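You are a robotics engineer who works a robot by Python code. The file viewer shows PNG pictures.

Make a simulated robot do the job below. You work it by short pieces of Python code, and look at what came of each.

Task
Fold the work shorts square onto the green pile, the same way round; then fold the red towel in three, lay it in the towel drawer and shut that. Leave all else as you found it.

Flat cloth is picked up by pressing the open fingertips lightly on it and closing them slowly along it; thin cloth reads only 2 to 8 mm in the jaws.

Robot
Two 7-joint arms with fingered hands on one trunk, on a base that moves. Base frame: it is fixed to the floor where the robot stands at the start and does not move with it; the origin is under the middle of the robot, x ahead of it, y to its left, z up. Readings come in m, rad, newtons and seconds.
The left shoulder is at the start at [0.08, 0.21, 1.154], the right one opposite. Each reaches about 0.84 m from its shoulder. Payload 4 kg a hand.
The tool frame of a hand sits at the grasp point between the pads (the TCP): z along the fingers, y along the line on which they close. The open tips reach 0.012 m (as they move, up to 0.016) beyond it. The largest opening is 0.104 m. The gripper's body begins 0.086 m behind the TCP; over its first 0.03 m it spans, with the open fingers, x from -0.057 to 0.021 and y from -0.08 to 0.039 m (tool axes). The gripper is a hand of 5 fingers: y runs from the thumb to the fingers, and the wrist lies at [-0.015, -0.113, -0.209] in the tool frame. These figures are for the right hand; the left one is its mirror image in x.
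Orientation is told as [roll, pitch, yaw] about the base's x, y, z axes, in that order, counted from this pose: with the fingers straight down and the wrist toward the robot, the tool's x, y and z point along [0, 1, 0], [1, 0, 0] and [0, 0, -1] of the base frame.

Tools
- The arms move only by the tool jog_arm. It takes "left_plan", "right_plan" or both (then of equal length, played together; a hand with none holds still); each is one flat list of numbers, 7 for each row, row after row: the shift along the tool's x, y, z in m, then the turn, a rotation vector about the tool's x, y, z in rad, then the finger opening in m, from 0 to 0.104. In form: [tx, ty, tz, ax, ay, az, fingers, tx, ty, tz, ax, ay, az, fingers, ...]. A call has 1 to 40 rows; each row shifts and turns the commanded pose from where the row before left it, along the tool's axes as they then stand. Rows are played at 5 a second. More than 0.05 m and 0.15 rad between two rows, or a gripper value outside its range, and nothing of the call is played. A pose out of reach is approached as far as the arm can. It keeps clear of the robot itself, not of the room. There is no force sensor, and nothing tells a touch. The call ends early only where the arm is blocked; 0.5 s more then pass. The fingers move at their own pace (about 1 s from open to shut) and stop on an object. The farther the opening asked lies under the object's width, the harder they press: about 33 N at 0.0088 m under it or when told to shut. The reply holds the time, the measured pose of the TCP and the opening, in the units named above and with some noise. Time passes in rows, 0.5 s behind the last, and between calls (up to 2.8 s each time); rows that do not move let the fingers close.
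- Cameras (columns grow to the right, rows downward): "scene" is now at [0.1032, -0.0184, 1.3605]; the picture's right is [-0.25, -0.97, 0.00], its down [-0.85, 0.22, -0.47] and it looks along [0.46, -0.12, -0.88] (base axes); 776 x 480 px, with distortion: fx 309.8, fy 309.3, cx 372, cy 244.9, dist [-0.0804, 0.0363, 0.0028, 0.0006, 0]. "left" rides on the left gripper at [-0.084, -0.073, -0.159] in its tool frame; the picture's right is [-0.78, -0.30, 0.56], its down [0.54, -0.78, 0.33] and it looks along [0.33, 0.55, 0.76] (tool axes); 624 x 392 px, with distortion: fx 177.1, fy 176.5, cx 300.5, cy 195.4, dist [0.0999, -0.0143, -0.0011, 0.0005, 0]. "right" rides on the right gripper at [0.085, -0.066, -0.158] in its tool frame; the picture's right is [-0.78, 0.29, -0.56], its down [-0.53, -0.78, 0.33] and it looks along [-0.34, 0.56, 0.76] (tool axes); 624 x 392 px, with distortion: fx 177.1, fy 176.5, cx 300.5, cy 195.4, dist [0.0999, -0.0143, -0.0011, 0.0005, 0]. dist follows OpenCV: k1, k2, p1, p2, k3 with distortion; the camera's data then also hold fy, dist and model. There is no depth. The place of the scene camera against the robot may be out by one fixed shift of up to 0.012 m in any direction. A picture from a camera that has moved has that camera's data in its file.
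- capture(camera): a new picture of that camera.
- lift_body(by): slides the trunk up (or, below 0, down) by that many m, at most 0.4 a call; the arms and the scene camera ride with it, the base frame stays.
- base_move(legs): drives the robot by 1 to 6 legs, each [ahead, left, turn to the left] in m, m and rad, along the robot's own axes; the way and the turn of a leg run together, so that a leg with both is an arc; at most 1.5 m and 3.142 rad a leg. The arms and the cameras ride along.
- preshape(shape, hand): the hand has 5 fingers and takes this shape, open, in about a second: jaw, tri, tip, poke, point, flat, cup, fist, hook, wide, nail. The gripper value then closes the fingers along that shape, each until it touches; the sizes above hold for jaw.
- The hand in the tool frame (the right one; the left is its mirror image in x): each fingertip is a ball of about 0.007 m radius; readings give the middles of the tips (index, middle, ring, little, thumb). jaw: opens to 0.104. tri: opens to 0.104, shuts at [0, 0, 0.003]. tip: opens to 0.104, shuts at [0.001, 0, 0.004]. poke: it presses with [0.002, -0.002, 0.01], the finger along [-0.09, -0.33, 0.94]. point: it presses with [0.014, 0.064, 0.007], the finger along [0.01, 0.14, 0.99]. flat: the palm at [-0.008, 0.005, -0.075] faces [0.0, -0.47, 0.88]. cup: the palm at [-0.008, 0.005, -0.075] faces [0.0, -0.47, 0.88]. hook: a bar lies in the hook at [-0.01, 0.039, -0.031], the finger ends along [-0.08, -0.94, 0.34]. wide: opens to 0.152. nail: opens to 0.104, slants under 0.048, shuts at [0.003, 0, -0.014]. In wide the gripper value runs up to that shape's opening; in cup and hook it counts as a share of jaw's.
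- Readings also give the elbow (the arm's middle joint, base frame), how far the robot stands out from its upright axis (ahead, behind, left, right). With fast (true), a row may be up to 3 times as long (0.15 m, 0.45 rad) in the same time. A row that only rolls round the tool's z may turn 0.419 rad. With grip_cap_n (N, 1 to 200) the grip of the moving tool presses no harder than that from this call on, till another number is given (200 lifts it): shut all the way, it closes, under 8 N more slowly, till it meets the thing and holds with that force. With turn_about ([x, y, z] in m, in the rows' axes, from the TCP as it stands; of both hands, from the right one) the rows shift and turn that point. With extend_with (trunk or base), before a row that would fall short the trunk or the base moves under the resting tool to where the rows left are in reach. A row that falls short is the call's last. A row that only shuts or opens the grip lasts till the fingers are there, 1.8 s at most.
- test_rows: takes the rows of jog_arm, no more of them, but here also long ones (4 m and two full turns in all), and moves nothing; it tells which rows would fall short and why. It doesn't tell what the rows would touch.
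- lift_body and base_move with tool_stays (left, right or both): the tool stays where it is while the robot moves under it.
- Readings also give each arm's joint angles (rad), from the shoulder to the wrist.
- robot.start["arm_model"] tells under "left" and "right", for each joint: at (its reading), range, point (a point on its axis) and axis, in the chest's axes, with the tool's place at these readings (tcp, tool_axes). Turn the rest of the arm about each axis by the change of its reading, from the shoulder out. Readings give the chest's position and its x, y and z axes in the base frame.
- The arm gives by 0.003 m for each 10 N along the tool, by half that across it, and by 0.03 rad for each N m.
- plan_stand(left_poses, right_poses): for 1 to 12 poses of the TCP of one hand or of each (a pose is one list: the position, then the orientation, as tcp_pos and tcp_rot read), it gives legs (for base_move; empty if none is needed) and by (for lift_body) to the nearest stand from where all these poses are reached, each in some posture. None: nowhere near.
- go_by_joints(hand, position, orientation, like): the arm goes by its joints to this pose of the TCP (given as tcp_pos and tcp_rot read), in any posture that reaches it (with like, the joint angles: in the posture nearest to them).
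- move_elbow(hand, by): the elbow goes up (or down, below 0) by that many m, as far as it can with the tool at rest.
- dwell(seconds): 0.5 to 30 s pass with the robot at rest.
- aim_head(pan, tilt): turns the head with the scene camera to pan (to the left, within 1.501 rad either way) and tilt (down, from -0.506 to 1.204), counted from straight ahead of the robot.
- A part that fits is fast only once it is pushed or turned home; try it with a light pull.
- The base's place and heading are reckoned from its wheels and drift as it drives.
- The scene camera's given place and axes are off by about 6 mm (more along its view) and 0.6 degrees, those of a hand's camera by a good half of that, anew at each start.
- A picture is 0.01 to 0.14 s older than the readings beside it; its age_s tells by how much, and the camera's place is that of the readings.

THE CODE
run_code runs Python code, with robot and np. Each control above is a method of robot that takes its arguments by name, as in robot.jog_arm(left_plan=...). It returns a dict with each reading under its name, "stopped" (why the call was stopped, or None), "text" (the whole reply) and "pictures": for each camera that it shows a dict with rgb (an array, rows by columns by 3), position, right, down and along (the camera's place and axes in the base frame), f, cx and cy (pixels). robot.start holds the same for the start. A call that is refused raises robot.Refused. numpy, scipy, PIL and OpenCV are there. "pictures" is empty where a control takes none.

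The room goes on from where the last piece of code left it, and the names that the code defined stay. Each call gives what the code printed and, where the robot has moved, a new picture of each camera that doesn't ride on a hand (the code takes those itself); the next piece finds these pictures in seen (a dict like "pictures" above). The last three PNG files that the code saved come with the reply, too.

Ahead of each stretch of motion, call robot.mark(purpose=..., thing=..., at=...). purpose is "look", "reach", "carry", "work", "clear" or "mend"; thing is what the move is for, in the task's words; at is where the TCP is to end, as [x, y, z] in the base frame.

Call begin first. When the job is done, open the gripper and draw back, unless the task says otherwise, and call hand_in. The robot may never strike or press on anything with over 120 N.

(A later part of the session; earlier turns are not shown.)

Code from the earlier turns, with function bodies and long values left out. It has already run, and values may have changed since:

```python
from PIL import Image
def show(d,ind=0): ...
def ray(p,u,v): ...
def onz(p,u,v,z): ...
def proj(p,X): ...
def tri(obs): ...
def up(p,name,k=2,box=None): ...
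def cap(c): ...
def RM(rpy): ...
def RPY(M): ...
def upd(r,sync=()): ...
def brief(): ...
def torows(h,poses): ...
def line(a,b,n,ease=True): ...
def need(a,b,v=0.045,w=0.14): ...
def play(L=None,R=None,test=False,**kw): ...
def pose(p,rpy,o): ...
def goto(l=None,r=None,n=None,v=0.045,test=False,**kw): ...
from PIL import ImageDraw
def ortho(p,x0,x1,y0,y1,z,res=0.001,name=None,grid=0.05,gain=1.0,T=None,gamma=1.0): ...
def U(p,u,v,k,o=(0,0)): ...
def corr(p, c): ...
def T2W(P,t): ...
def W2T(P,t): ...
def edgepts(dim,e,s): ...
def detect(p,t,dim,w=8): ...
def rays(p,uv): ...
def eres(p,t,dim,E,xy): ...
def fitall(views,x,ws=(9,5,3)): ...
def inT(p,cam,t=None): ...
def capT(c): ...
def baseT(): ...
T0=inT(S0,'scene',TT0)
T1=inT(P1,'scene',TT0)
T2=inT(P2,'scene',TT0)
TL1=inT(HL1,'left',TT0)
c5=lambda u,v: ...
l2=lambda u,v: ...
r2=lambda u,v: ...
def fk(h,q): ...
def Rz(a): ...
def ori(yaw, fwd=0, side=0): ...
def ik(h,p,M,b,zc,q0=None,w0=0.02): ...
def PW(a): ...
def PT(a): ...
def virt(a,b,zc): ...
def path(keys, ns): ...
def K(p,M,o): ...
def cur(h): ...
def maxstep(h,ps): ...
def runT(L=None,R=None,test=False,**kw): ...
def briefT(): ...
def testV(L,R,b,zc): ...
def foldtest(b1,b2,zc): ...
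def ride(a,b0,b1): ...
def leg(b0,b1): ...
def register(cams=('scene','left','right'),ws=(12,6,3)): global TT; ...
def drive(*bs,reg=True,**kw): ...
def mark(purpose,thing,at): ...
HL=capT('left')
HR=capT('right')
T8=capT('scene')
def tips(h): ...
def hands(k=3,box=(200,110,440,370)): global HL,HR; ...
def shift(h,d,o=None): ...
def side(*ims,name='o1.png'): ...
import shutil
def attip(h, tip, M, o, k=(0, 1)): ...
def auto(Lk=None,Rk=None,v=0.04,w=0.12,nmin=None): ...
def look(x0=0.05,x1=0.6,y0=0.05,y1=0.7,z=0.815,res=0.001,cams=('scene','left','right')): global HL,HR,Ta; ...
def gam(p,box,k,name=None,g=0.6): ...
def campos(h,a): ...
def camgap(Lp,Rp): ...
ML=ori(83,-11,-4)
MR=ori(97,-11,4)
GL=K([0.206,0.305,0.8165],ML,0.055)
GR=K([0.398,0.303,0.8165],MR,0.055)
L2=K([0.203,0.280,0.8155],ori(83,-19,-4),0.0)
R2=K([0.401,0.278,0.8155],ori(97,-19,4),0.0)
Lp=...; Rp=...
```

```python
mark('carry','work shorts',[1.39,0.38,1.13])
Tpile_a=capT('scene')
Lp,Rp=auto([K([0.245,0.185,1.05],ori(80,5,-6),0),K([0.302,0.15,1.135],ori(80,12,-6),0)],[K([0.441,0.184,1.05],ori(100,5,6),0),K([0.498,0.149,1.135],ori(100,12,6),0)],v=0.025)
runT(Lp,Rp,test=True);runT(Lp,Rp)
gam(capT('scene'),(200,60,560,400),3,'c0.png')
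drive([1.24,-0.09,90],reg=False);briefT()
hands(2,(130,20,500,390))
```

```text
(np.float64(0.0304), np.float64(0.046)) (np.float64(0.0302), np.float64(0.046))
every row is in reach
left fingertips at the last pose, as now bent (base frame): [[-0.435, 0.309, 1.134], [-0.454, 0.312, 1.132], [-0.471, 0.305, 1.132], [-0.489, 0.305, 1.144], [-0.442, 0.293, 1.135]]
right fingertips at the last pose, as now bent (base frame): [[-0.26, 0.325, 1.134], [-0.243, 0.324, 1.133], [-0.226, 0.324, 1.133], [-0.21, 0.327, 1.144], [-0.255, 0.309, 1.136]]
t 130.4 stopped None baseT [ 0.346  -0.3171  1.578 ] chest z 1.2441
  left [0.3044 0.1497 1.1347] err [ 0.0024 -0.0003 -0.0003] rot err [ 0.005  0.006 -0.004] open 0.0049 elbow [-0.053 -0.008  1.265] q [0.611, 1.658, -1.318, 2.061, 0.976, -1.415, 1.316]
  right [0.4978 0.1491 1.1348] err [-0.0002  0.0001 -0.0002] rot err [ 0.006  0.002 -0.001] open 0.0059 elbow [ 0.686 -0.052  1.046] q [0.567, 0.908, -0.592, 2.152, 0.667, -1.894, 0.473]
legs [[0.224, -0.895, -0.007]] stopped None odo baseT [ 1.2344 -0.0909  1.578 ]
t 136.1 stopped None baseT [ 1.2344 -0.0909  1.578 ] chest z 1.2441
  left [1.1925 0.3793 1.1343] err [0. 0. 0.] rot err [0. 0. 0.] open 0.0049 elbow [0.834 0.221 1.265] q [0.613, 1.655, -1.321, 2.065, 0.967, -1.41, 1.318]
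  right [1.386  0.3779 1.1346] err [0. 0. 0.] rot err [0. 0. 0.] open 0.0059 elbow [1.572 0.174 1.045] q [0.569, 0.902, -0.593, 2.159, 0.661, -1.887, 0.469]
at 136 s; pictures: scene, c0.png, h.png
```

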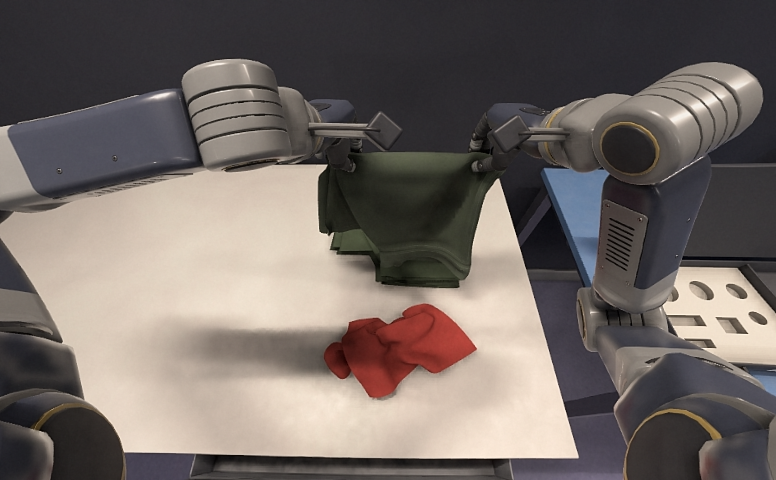

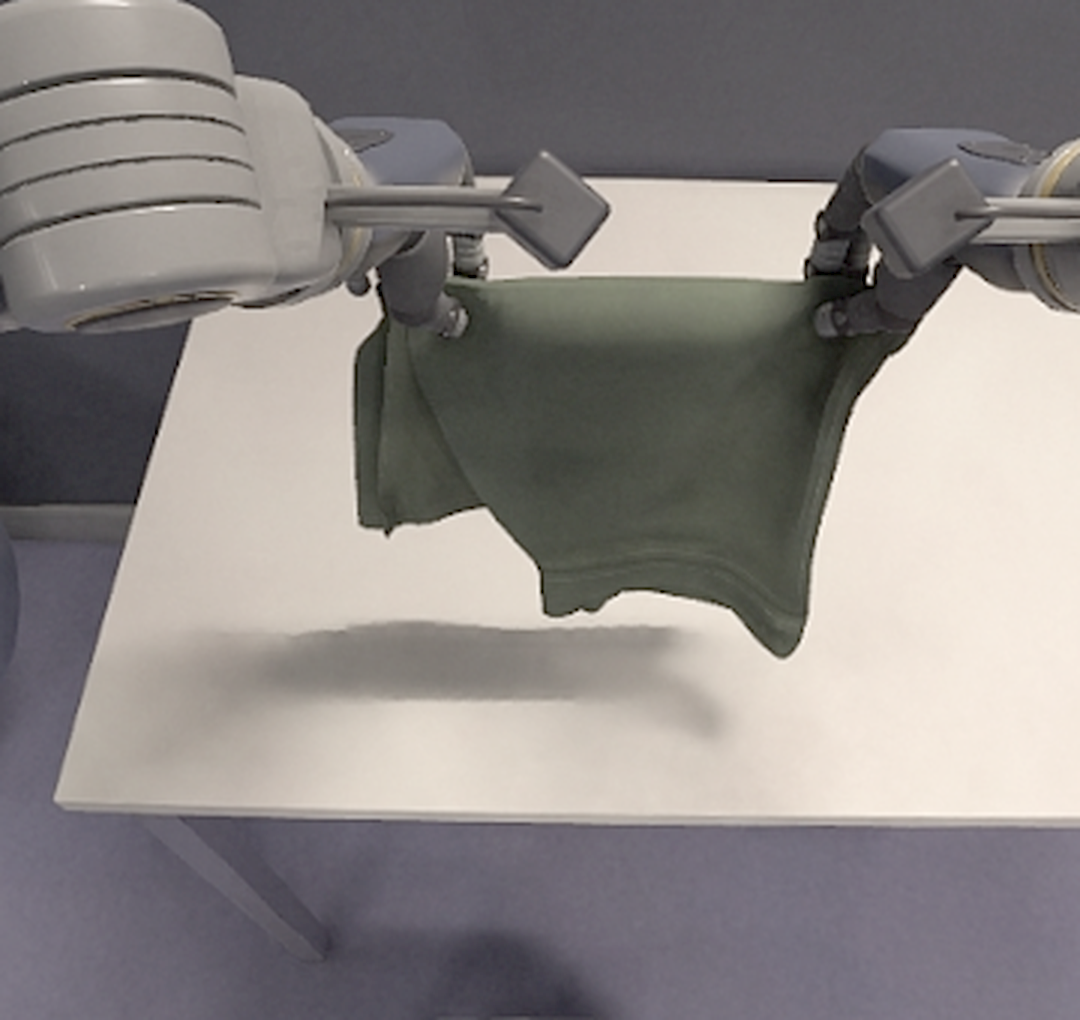

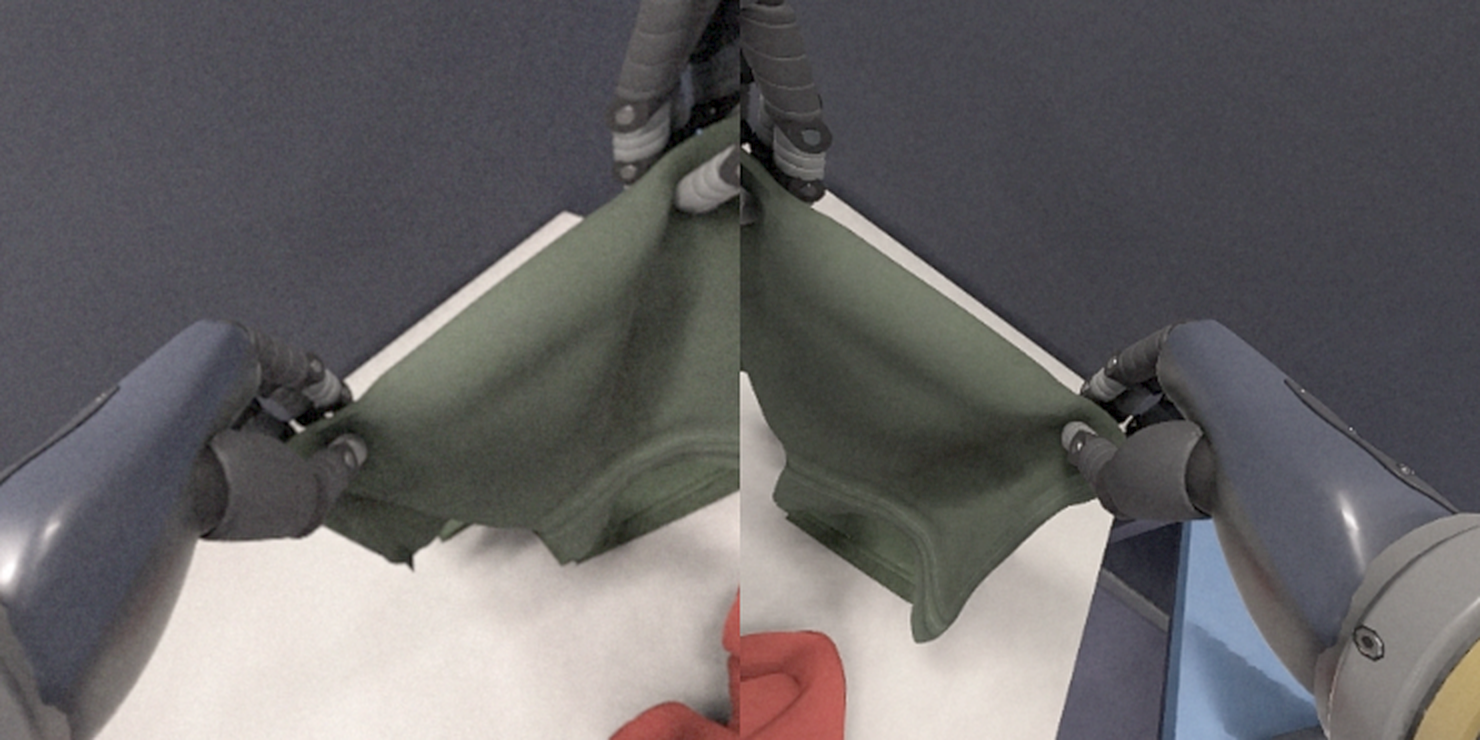

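```python
register();briefT()
Tn=capT('scene')
for z,nm in ((0.825,'o1.png'),):
    ims=[ortho(p,1.08,1.5,0.28,0.68,z,0.00075,gamma=0.55) for p in (T0,T1,T2,T8,Tpile_a,Tn)]
    w,h=ims[0].size;I=Image.new('RGB',(3*w,2*h))
    for i,m in enumerate(ims):I.paste(m,((i%3)*w,(i//3)*h))
    I.save(nm)
```

```text
register: change [-0.0015 -0.0057  0.004 ] n [[36, 32, 9, 0], [0, 6, 20, 0], [0, 11, 16, 0]] med 0.122
baseT [ 1.2359 -0.0902  1.5739] 90.2
t 136.1 stopped None baseT [ 1.2359 -0.0902  1.5739] chest z 1.2441
  left [1.1959 0.3801 1.1343] err [0. 0. 0.] rot err [0. 0. 0.] open 0.0049 elbow [0.837 0.223 1.265] q [0.613, 1.655, -1.321, 2.065, 0.967, -1.41, 1.318]
  right [1.3894 0.3779 1.1346] err [0. 0. 0.] rot err [0. 0. 0.] open 0.0059 elbow [1.575 0.174 1.045] q [0.569, 0.902, -0.593, 2.159, 0.661, -1.887, 0.469]
at 139 s; pictures: o1.png
```

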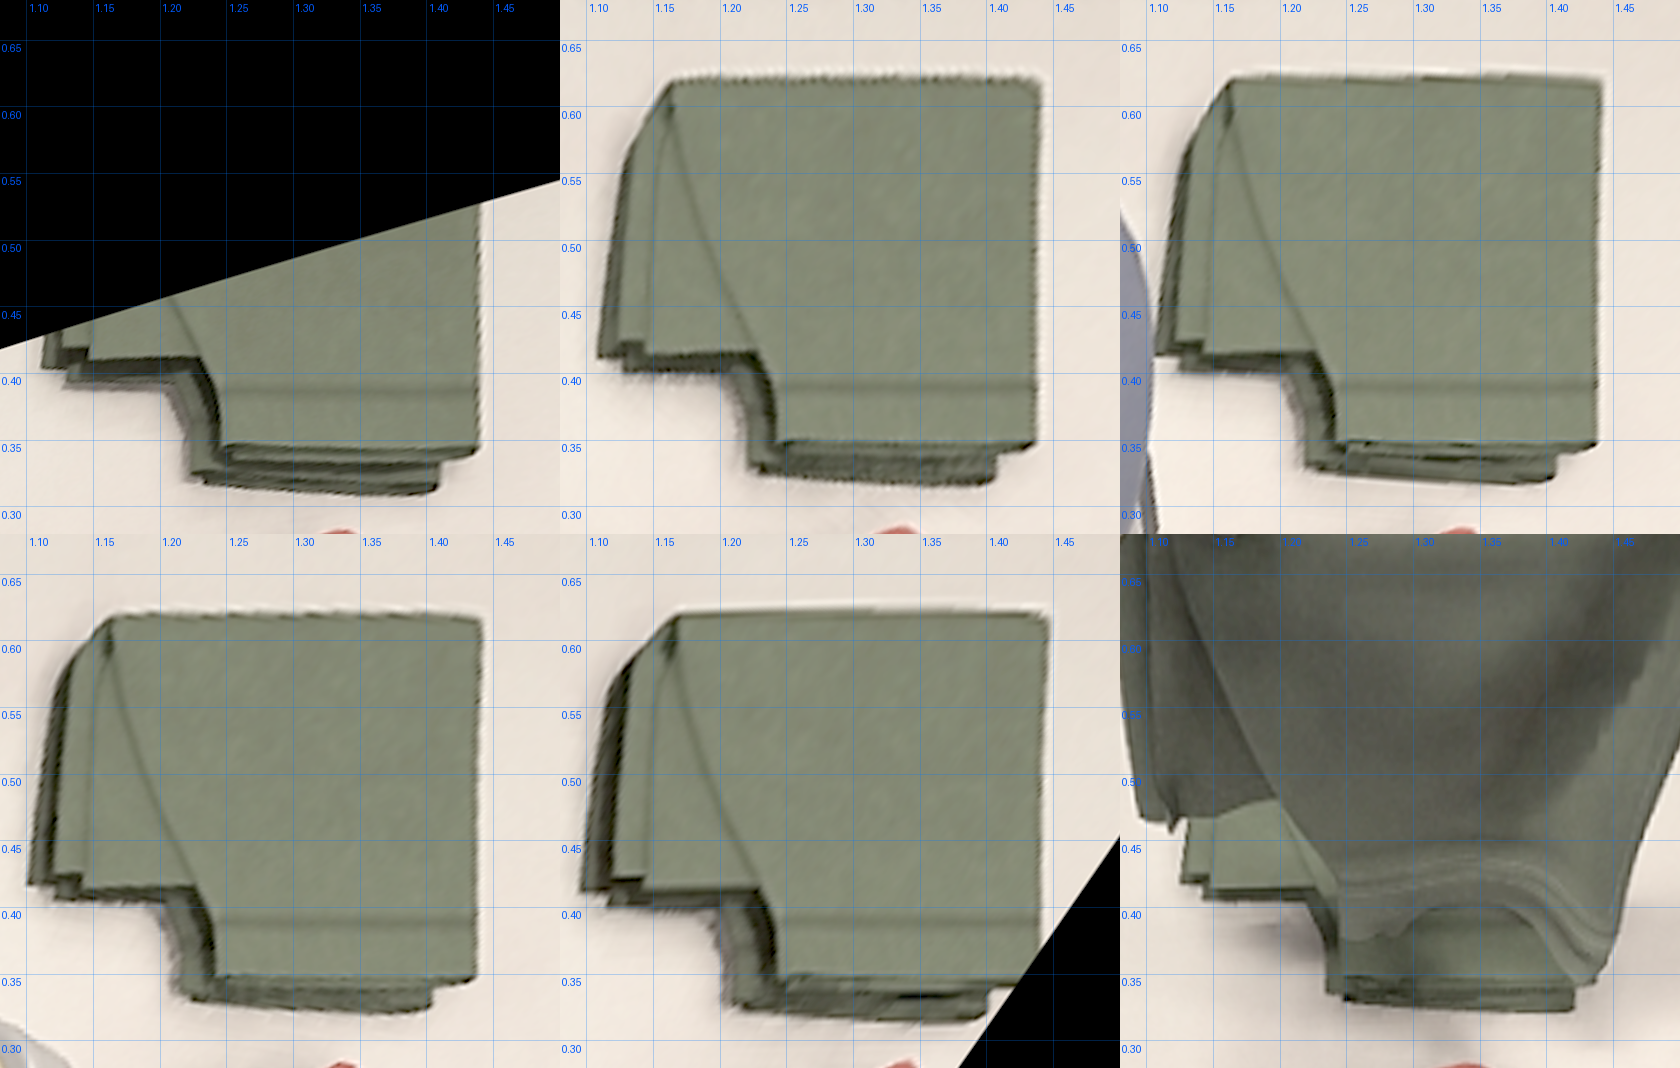

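```python
def pair(y,z,f,xl=1.205,xr=1.401,yaw=9,roll=5,o=0.0,dy=0.0):
    return K([xl,y+dy,z],ori(90-yaw,f,-roll),o),K([xr,y,z],ori(90+yaw,f,roll),o)
ks=[pair(0.325,1.085,10),pair(0.385,1.0,3),pair(0.455,0.955,-2),pair(0.53,0.908,-7),pair(0.577,0.868,-10)]
Lp,Rp=auto([k[0] for k in ks],[k[1] for k in ks],v=0.022);print(len(Lp),camgap(Lp,Rp).min())
ex=[pair(0.597,0.843,-11),pair(0.62,0.843,-2,o=0.05)]
runT(Lp+[e[0] for e in ex],Rp+[e[1] for e in ex],test=True)
```

```text
21 0.064
(np.float64(0.032), np.float64(0.157)) (np.float64(0.032), np.float64(0.157))
every row is in reach
left fingertips at the last pose, as now bent (base frame): [[0.424, 0.842, 0.839], [0.404, 0.843, 0.837], [0.387, 0.837, 0.84], [0.37, 0.84, 0.851], [0.417, 0.827, 0.844]]
right fingertips at the last pose, as now bent (base frame): [[0.601, 0.861, 0.838], [0.617, 0.858, 0.838], [0.635, 0.858, 0.841], [0.65, 0.864, 0.851], [0.605, 0.845, 0.845]]
at 139 s; pictures: scene
```

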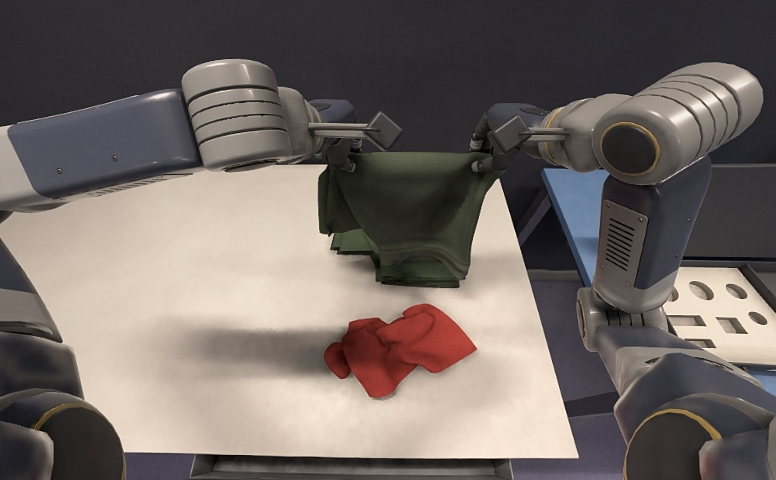

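```python
mark('carry','work shorts',[1.401,0.597,0.843])
ks=[pair(0.388,1.062,8),pair(0.42,0.997,3),pair(0.475,0.95,-2),pair(0.537,0.905,-7),pair(0.577,0.868,-10)]
Lp,Rp=auto([k[0] for k in ks],[k[1] for k in ks],v=0.022)
runT(Lp,Rp)
def pileov(p,z=0.838,res=0.0006,box=(1.06,1.52,0.26,0.70)):
    I=ortho(p,*box,z,res,gamma=0.6);d=ImageDraw.Draw(I)
    pts=[(1.163,0.62),(1.438,0.62),(1.438,0.348),(1.242,0.348),(1.238,0.39),(1.224,0.416),(1.146,0.416),(1.146,0.422),(1.127,0.422),(1.14,0.58),(1.163,0.62)]
    d.line([((x-box[0])/res,(box[3]-y)/res) for x,y in pts],fill=(255,60,0),width=1);return I
Ta=capT('scene');hands(2,(130,20,500,390));side(pileov(Ta),pileov(HL,res=0.0012),pileov(HR,res=0.0012))
```

```text
t 143.1 stopped None baseT [ 1.2359 -0.0901  1.5759] chest z 1.2432
  left [1.2049 0.5777 0.8684] err [-0.0001  0.0007  0.0004] rot err [ 0.001 -0.001  0.002] open 0.0048 elbow [0.977 0.273 1.155] q [0.096, 1.272, -1.55, 0.681, 1.194, -0.895, 0.555]
  right [1.4001 0.5773 0.8687] err [-0.0009  0.0003  0.0007] rot err [-0.006  0.004 -0.002] open 0.0058 elbow [1.521 0.214 1.057] q [0.278, 0.953, -0.702, 0.829, 0.602, -1.152, 0.091]
at 143 s; pictures: scene, h.png, o1.png
```

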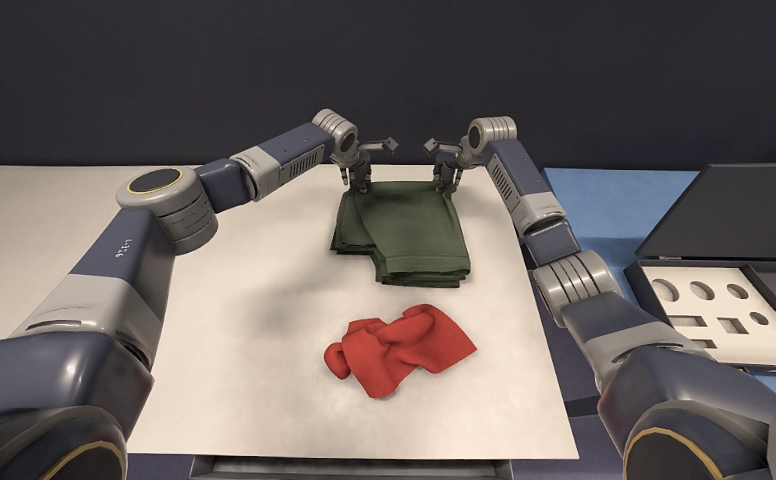

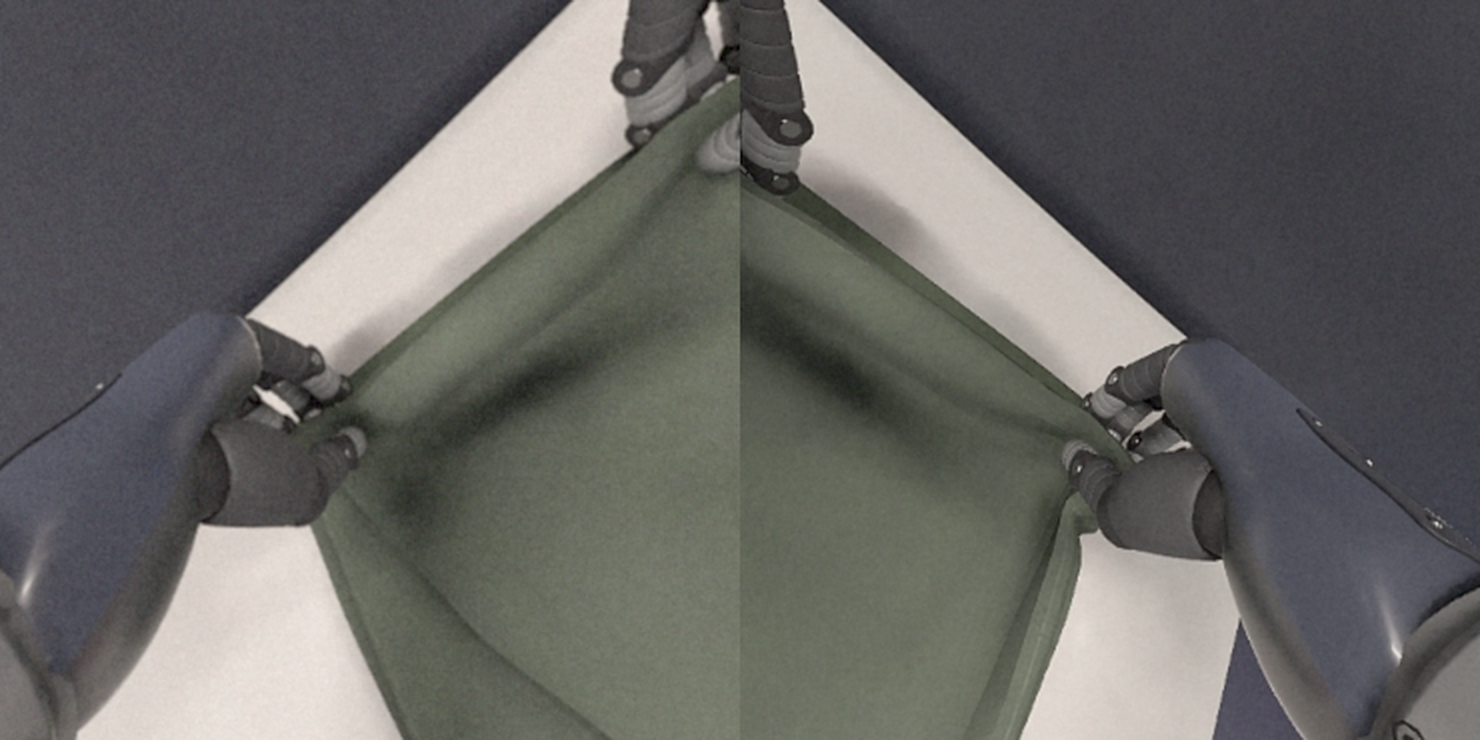

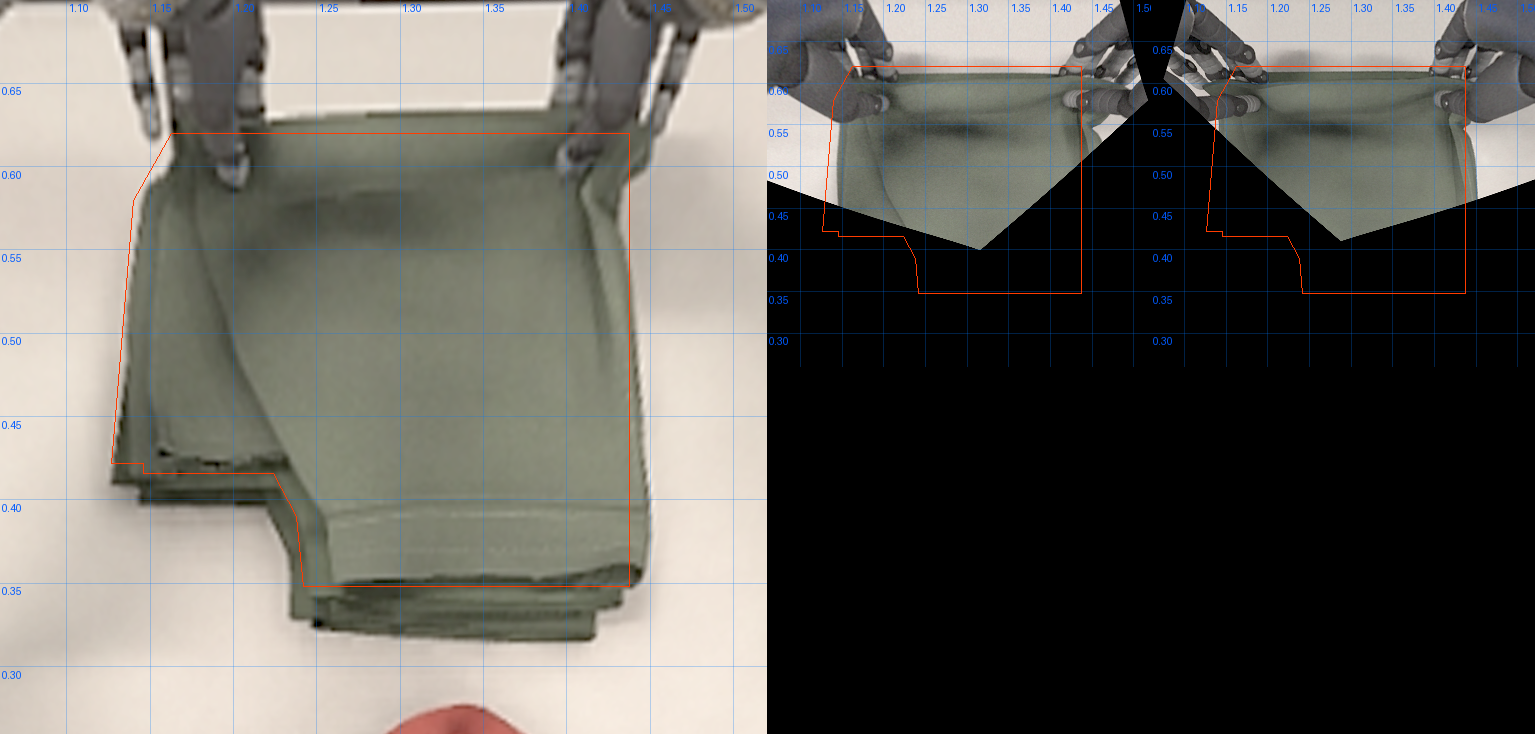

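```python
kw=dict(xl=1.202,xr=1.398,dy=0.002)
a=pair(0.592,0.844,-12,**kw);Lp,Rp=auto([a[0]],[a[1]],nmin=[4]);runT(Lp,Rp)
mark('clear','work shorts',[1.41,0.6,0.93])
ks=[pair(0.603,0.845,-10,o=0.03,**kw),pair(0.616,0.851,-5,o=0.058,**kw),pair(0.612,0.895,0,o=0.065,**kw),pair(0.55,0.95,3,o=0.065,xl=1.13,xr=1.46)]
Lp,Rp=auto([k[0] for k in ks],[k[1] for k in ks],nmin=[4,3,3,4]);runT(Lp,Rp,test=True);runT(Lp,Rp)
Ta=capT('scene');hands(2,(130,20,500,390));side(pileov(Ta),pileov(HL,res=0.001),pileov(HR,res=0.001))
```

```text
t 144.2 stopped None baseT [ 1.2359 -0.0902  1.5739] chest z 1.2434
  left [1.2029 0.5926 0.8475] err [ 0.0009 -0.0014  0.0035] rot err [0.001 0.001 0.002] open 0.0046 elbow [1.018 0.274 1.147] q [-0.049, 1.25, -1.466, 0.379, 1.29, -0.869, 0.344]
  right [1.3979 0.5912 0.8498] err [-0.0001 -0.0008  0.0058] rot err [-0.003  0.003 -0.003] open 0.0056 elbow [1.503 0.233 1.076] q [0.187, 1.033, -0.675, 0.586, 0.646, -1.072, 0.024]
(np.float64(0.0376), np.float64(0.032)) (np.float64(0.035), np.float64(0.032))
every row is in reach
left fingertips at the last pose, as now bent (base frame): [[0.355, 0.767, 0.947], [0.335, 0.767, 0.945], [0.318, 0.762, 0.947], [0.301, 0.763, 0.959], [0.348, 0.751, 0.951]]
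right fingertips at the last pose, as now bent (base frame): [[0.665, 0.795, 0.946], [0.682, 0.794, 0.946], [0.7, 0.792, 0.948], [0.715, 0.797, 0.959], [0.669, 0.78, 0.952]]
t 147.5 stopped None baseT [ 1.2359 -0.0901  1.5759] chest z 1.2438
  left [1.1294 0.5499 0.9502] err [-0.0006 -0.0001  0.0002] rot err [ 0.     0.    -0.003] open 0.0638 elbow [0.854 0.23  1.188] q [0.546, 1.379, -1.655, 1.311, 0.963, -0.855, 0.845]
  right [1.4598 0.55   0.9502] err [-0.0002  0.      0.0002] rot err [ 0.    -0.005 -0.   ] open 0.0656 elbow [1.567 0.16  1.029] q [0.564, 0.822, -0.703, 1.306, 0.592, -1.237, 0.042]
at 147 s; pictures: scene, h.png, o1.png
```

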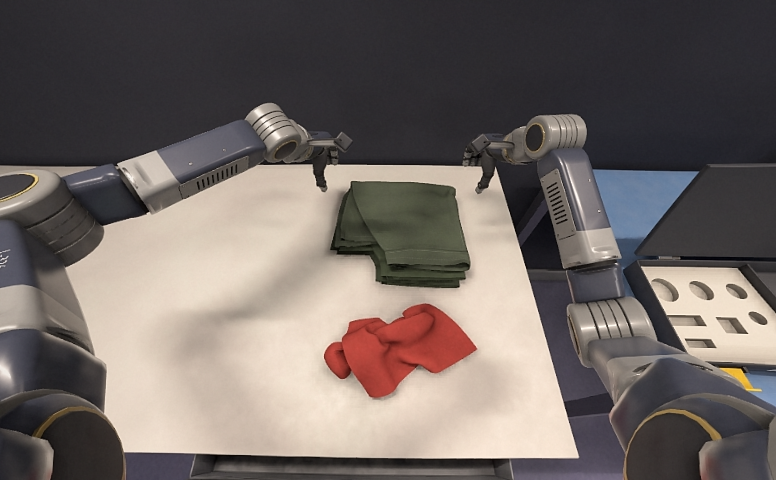

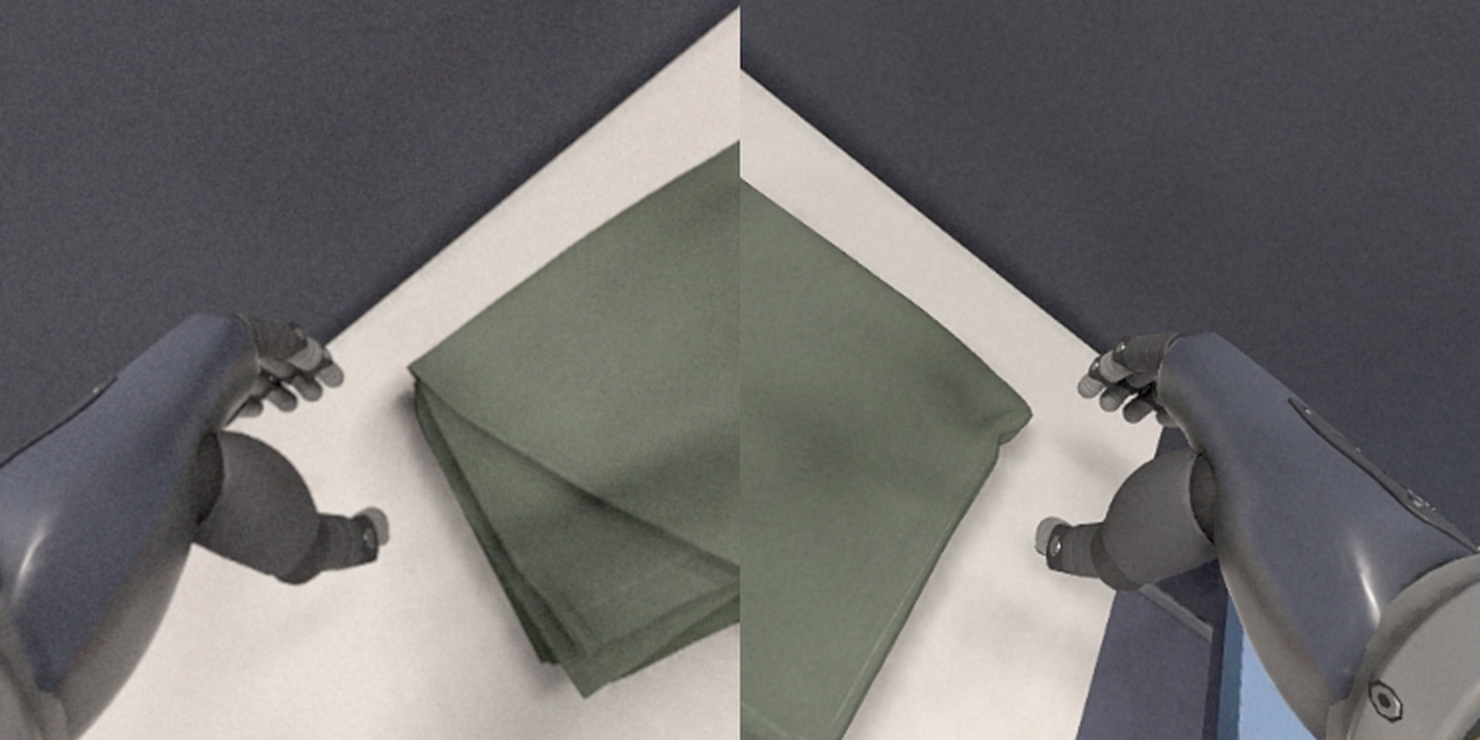

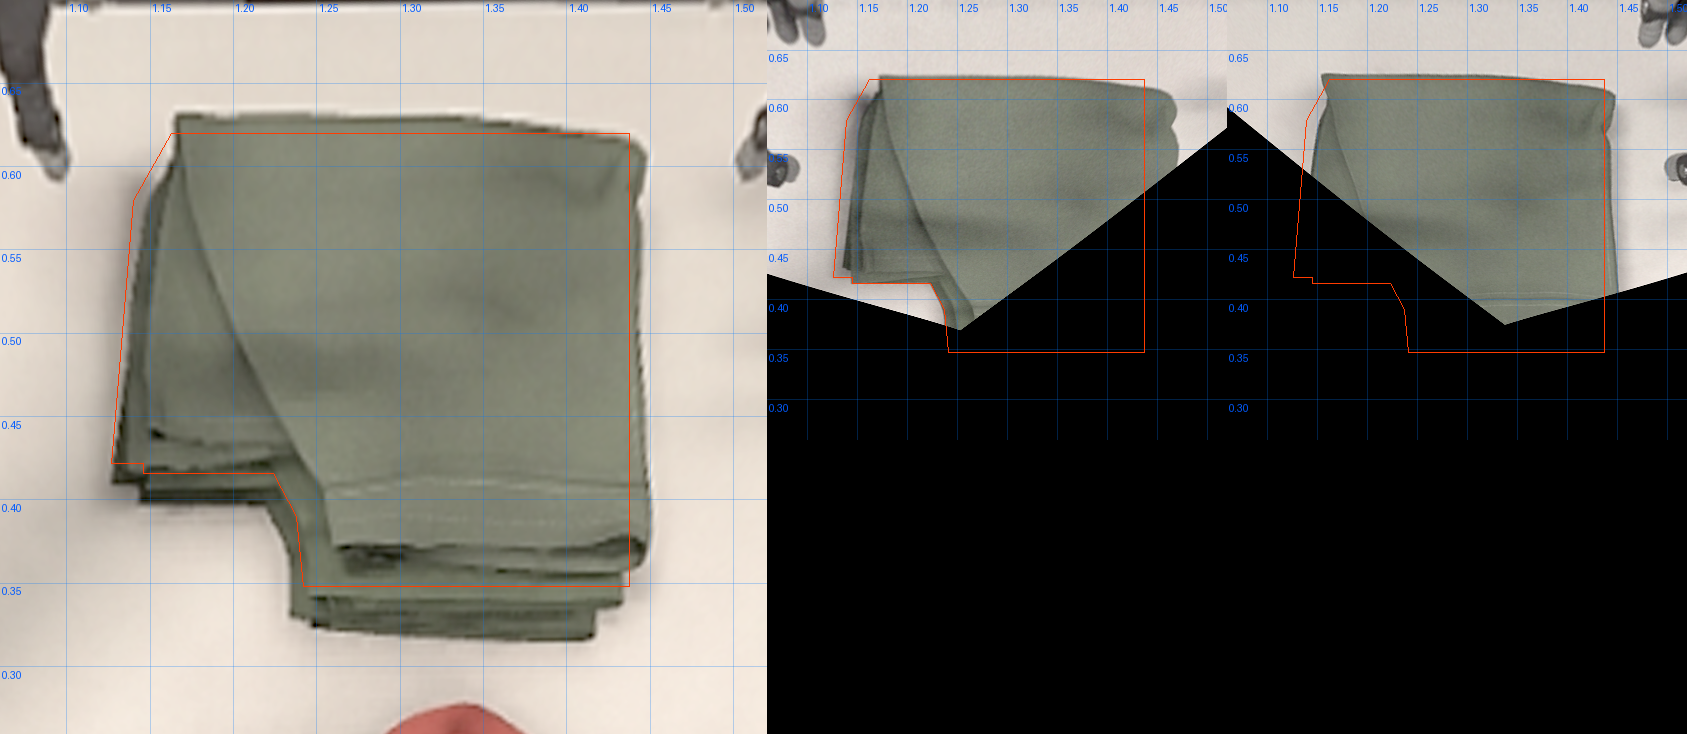

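```python
def red(p,box,k,name=None):
    I=Image.fromarray(p['rgb']).crop(box);I=I.resize((int(I.width*k),int(I.height*k)),Image.LANCZOS);a=np.array(I).astype(float)
    m=(a[...,0]>1.5*a[...,1]);r=a[...,0];hi=np.percentile(r[m],99);v=np.clip(r/hi,0,1)**2.0
    a[m]=(np.stack([v*255,v*190,v*170],-1))[m];I=Image.fromarray(a.astype(np.uint8))
    if name:I.save(name)
    return I
red(Ta,(310,290,490,410),8,'c.png')
side(red(T8,(590,210,715,315),6),red(T2,(555,300,705,415),5.5),name='c0.png')
side(red(TL1,(270,115,370,210),7),ortho(Ta,1.08,1.48,0.03,0.33,0.815,0.0005),name='c1.png')
```

```text
at 147 s; pictures: c.png, c0.png, c1.png
```

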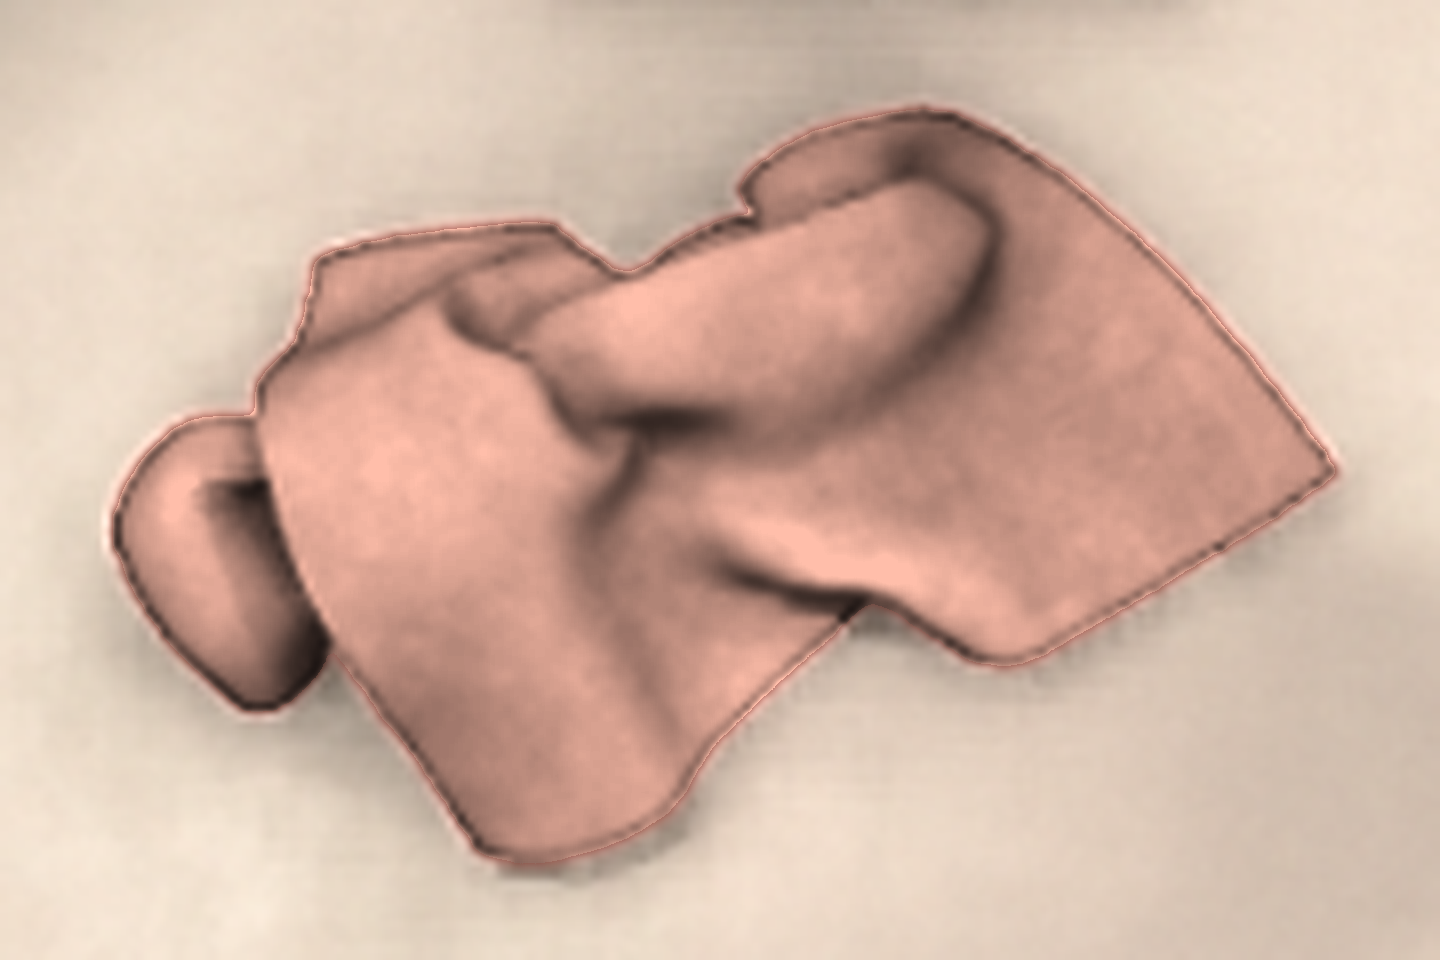

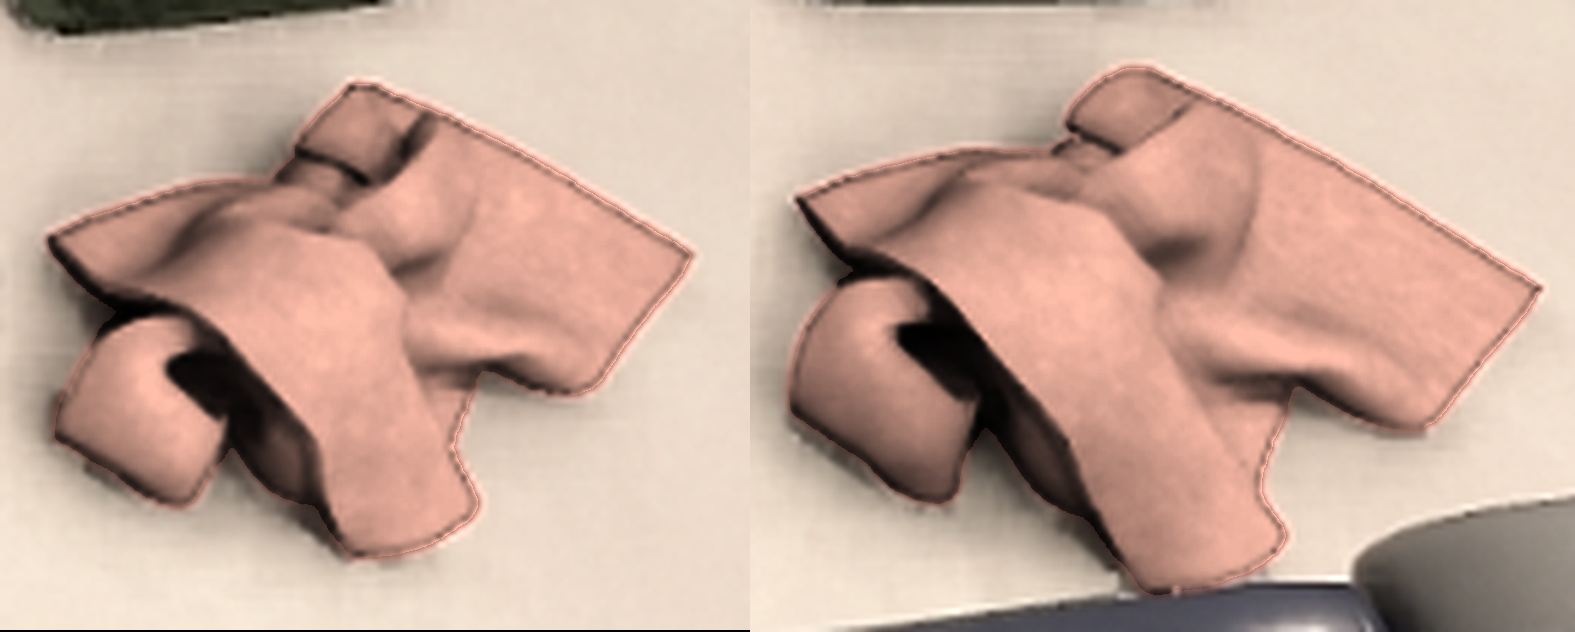

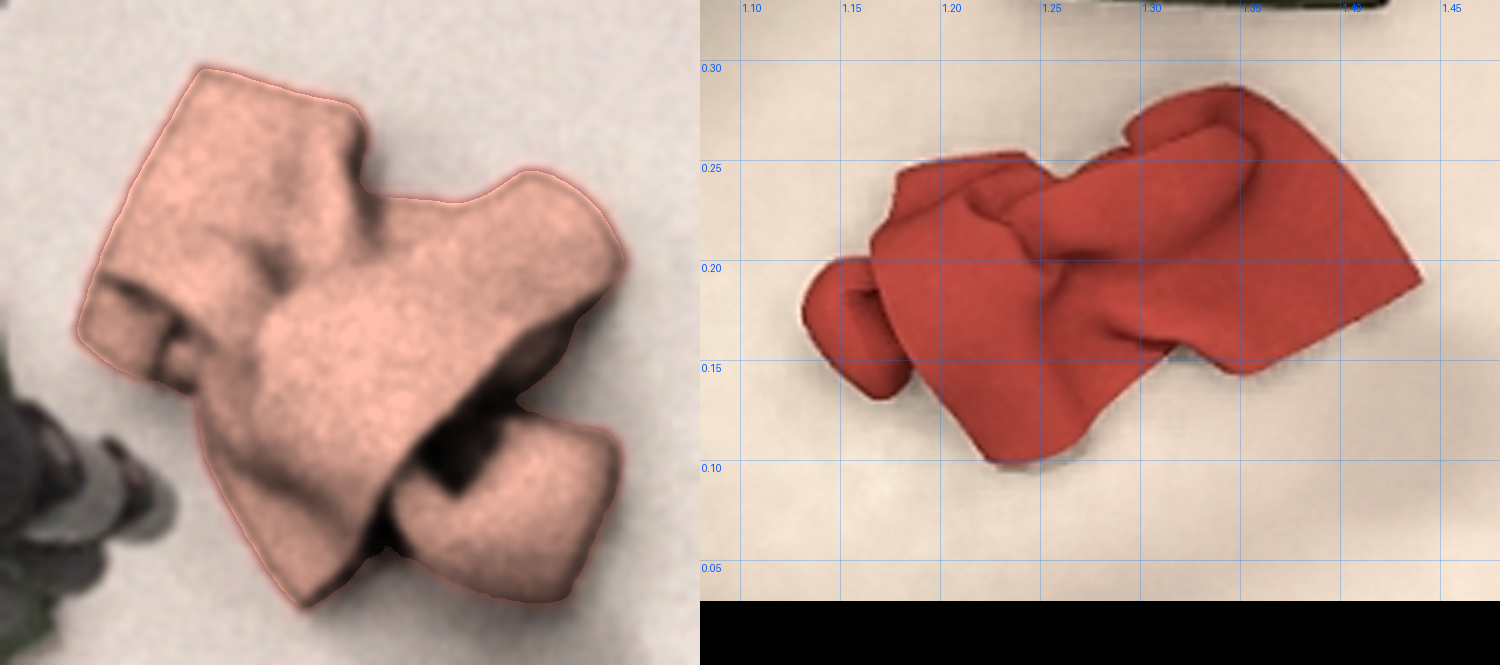

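```python
print(tri([U(Ta,1337,469,8,(310,290)),U(T8,693,255,6,(590,210)),U(TL1,201,67,7,(270,115)),U(T2,1542-750,288,5.5,(555,300))]))
mark('reach','red towel',[1.412,0.196,0.85])
MR=ori(166,0,0)
Lp,Rp=auto([K([1.06,0.43,0.98],ori(65,10,-5),0.07),K([0.98,0.30,1.02],ori(45,20,0),0.07)],[K([1.45,0.36,0.94],ori(130,0,3),0.055),K([1.412,0.197,0.865],MR,0.05)])
runT(Lp,Rp,test=True);runT(Lp,Rp)
look(1.25,1.55,0.05,0.35,z=0.807,res=0.0006,cams=('scene','right'));print(tips('right'));up(HR,'r.png',2)
```

```text
(array([1.4451, 0.1922, 0.804 ]), [0.0007969890367224349, 0.0008092979958516956, 0.0013266174367525295, 0.0009064325759452164])
(np.float64(0.0345), np.float64(0.084)) (np.float64(0.0418), np.float64(0.139))
every row is in reach
left fingertips at the last pose, as now bent (base frame): [[0.244, 0.518, 1.03], [0.231, 0.529, 1.03], [0.218, 0.539, 1.034], [0.204, 0.548, 1.047], [0.19, 0.465, 1.003]]
right fingertips at the last pose, as now bent (base frame): [[0.613, 0.425, 0.86], [0.616, 0.442, 0.86], [0.618, 0.459, 0.863], [0.619, 0.473, 0.877], [0.694, 0.418, 0.861]]
t 150.8 stopped None baseT [ 1.2359 -0.0901  1.5759] chest z 1.2441
  left [0.9791 0.2997 1.0199] err [-0.0009 -0.0003 -0.0001] rot err [-0.005  0.002  0.   ] open 0.0678 elbow [ 0.746 -0.102  1.178] q [1.819, 1.339, -1.723, 2.065, 1.967, -0.735, -0.834]
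  right [1.4116 0.1967 0.8648] err [-0.0004 -0.0003 -0.0002] rot err [ 0.    -0.003  0.   ] open 0.0506 elbow [ 1.387 -0.055  0.953] q [1.044, -0.188, -0.564, 2.082, 0.59, -2.009, -1.571]
[[1.3794 0.199  0.8611]
 [1.3839 0.2155 0.8599]
 [1.3865 0.2324 0.8634]
 [1.3881 0.2453 0.8774]
 [1.4441 0.1883 0.8623]]
at 151 s; pictures: scene, o1.png, r.png
```

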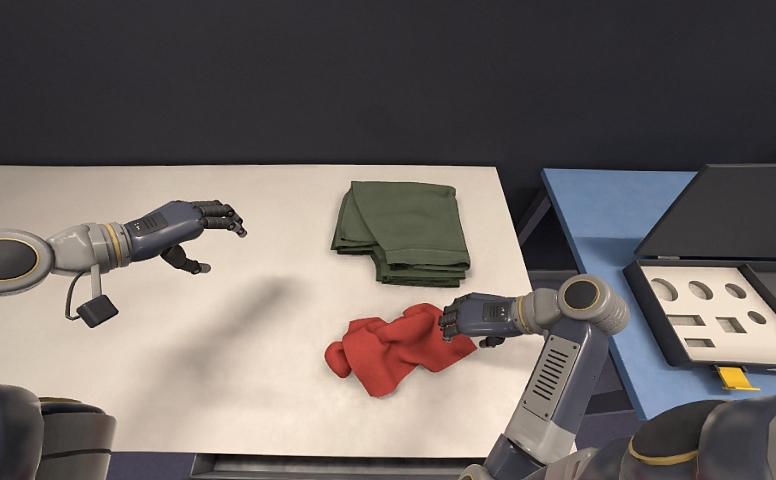

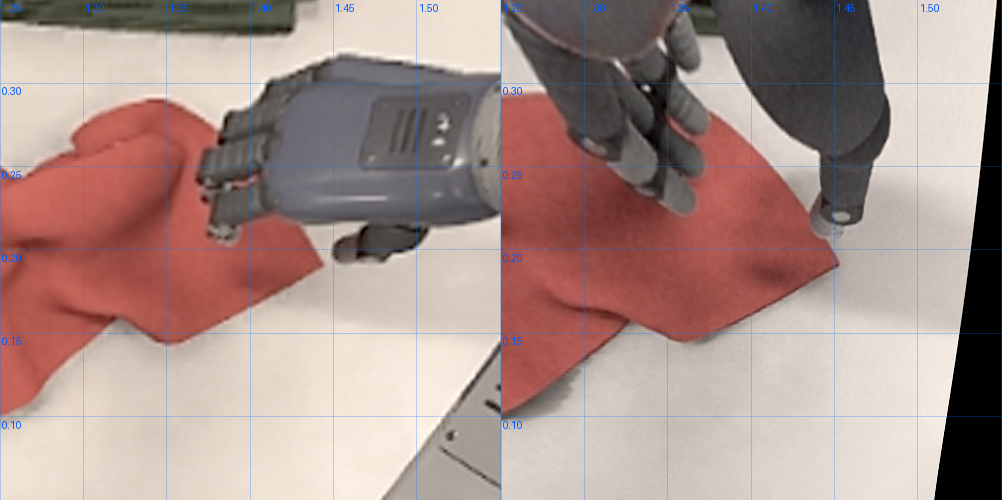

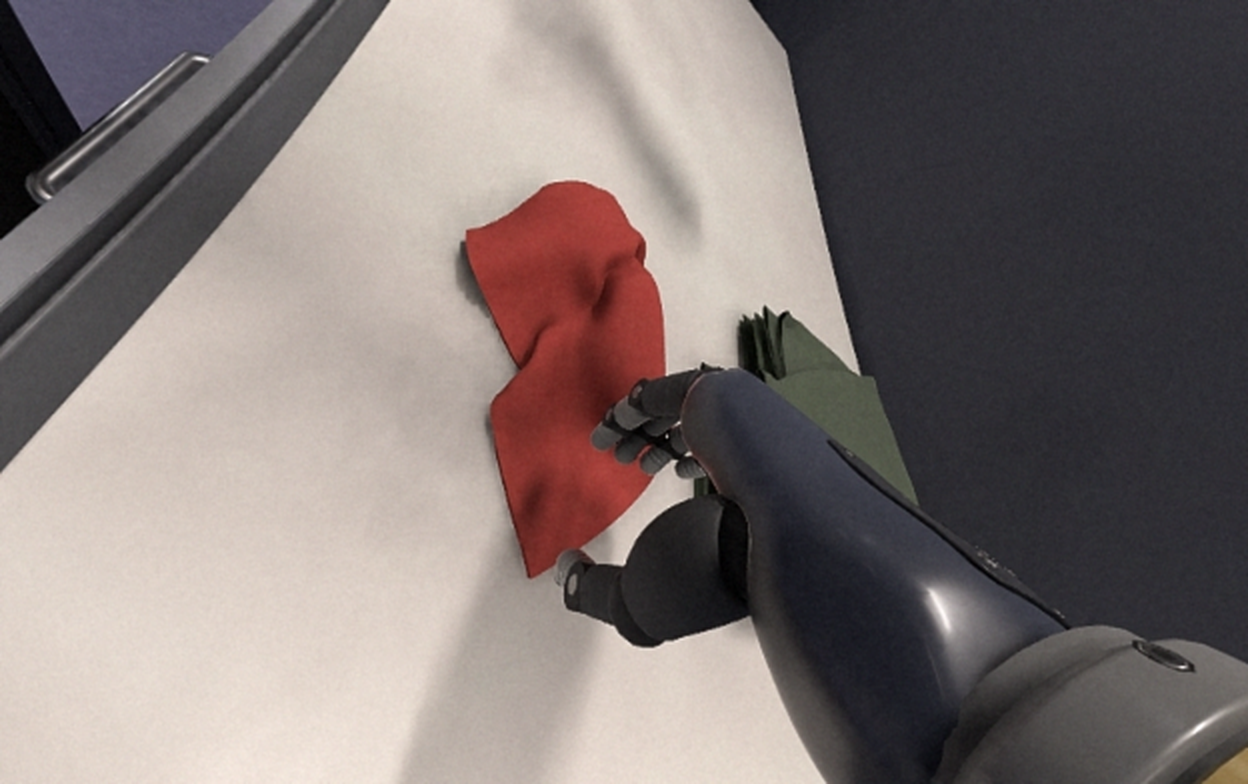

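```python
c2=tri([U(HR,467,231,2),U(Ta,485,853,8,(310,290)),U(T8,345,557,6,(590,210)),U(TL1,628,262,7,(270,115))]);print(c2)
print('c1',tri([U(HR,530,577,2),U(Ta,1337,469,8,(310,290)),U(T8,693,255,6,(590,210))]))
print('heap top',tri([U(HR,575,181,2),U(T8,250,235,6,(590,210))]))
red(HR,(215,75,345,205),8,'c.png')
mark('reach','red towel',[1.232,0.115,0.88])
Lp,_=auto([K([1.12,0.16,0.95],ori(40,8,0),0.06),K([1.205,0.09,0.885],ori(40,0,0),0.055)],None)
print(camgap(Lp,None));runT(L=Lp,test=True)
```

```text
(array([1.2251, 0.1002, 0.7983]), [0.0012173256915831141, 0.001119905214497175, 0.0024534806249519262, 0.0011787343798910779])
c1 (array([1.4497, 0.1934, 0.8001]), [0.0032141823442718765, 0.0036427387346803933, 0.0012150659094556993])
heap top (array([1.1882, 0.1801, 0.8678]), [0.028593263716223727, 0.0285932637162238])
[0.522 0.5   0.471 0.437 0.405 0.378 0.349 0.32  0.298 0.29 ]
(np.float64(0.046), np.float64(0.05)) None
left hand would fall short: row 6, 7, 8, 9, 10 (row 6: the arm would meet the robot's body; short by 0.022 m and 0.017 rad; another posture of the arm reaches the last pose; with extend_with the robot looks for a place from which the rows are in reach)
left fingertips at the last pose, as now bent (base frame): [[0.488, 0.326, 0.881], [0.477, 0.339, 0.881], [0.466, 0.35, 0.885], [0.457, 0.362, 0.898], [0.425, 0.272, 0.882]]
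at 151 s; pictures: scene, c.png
```

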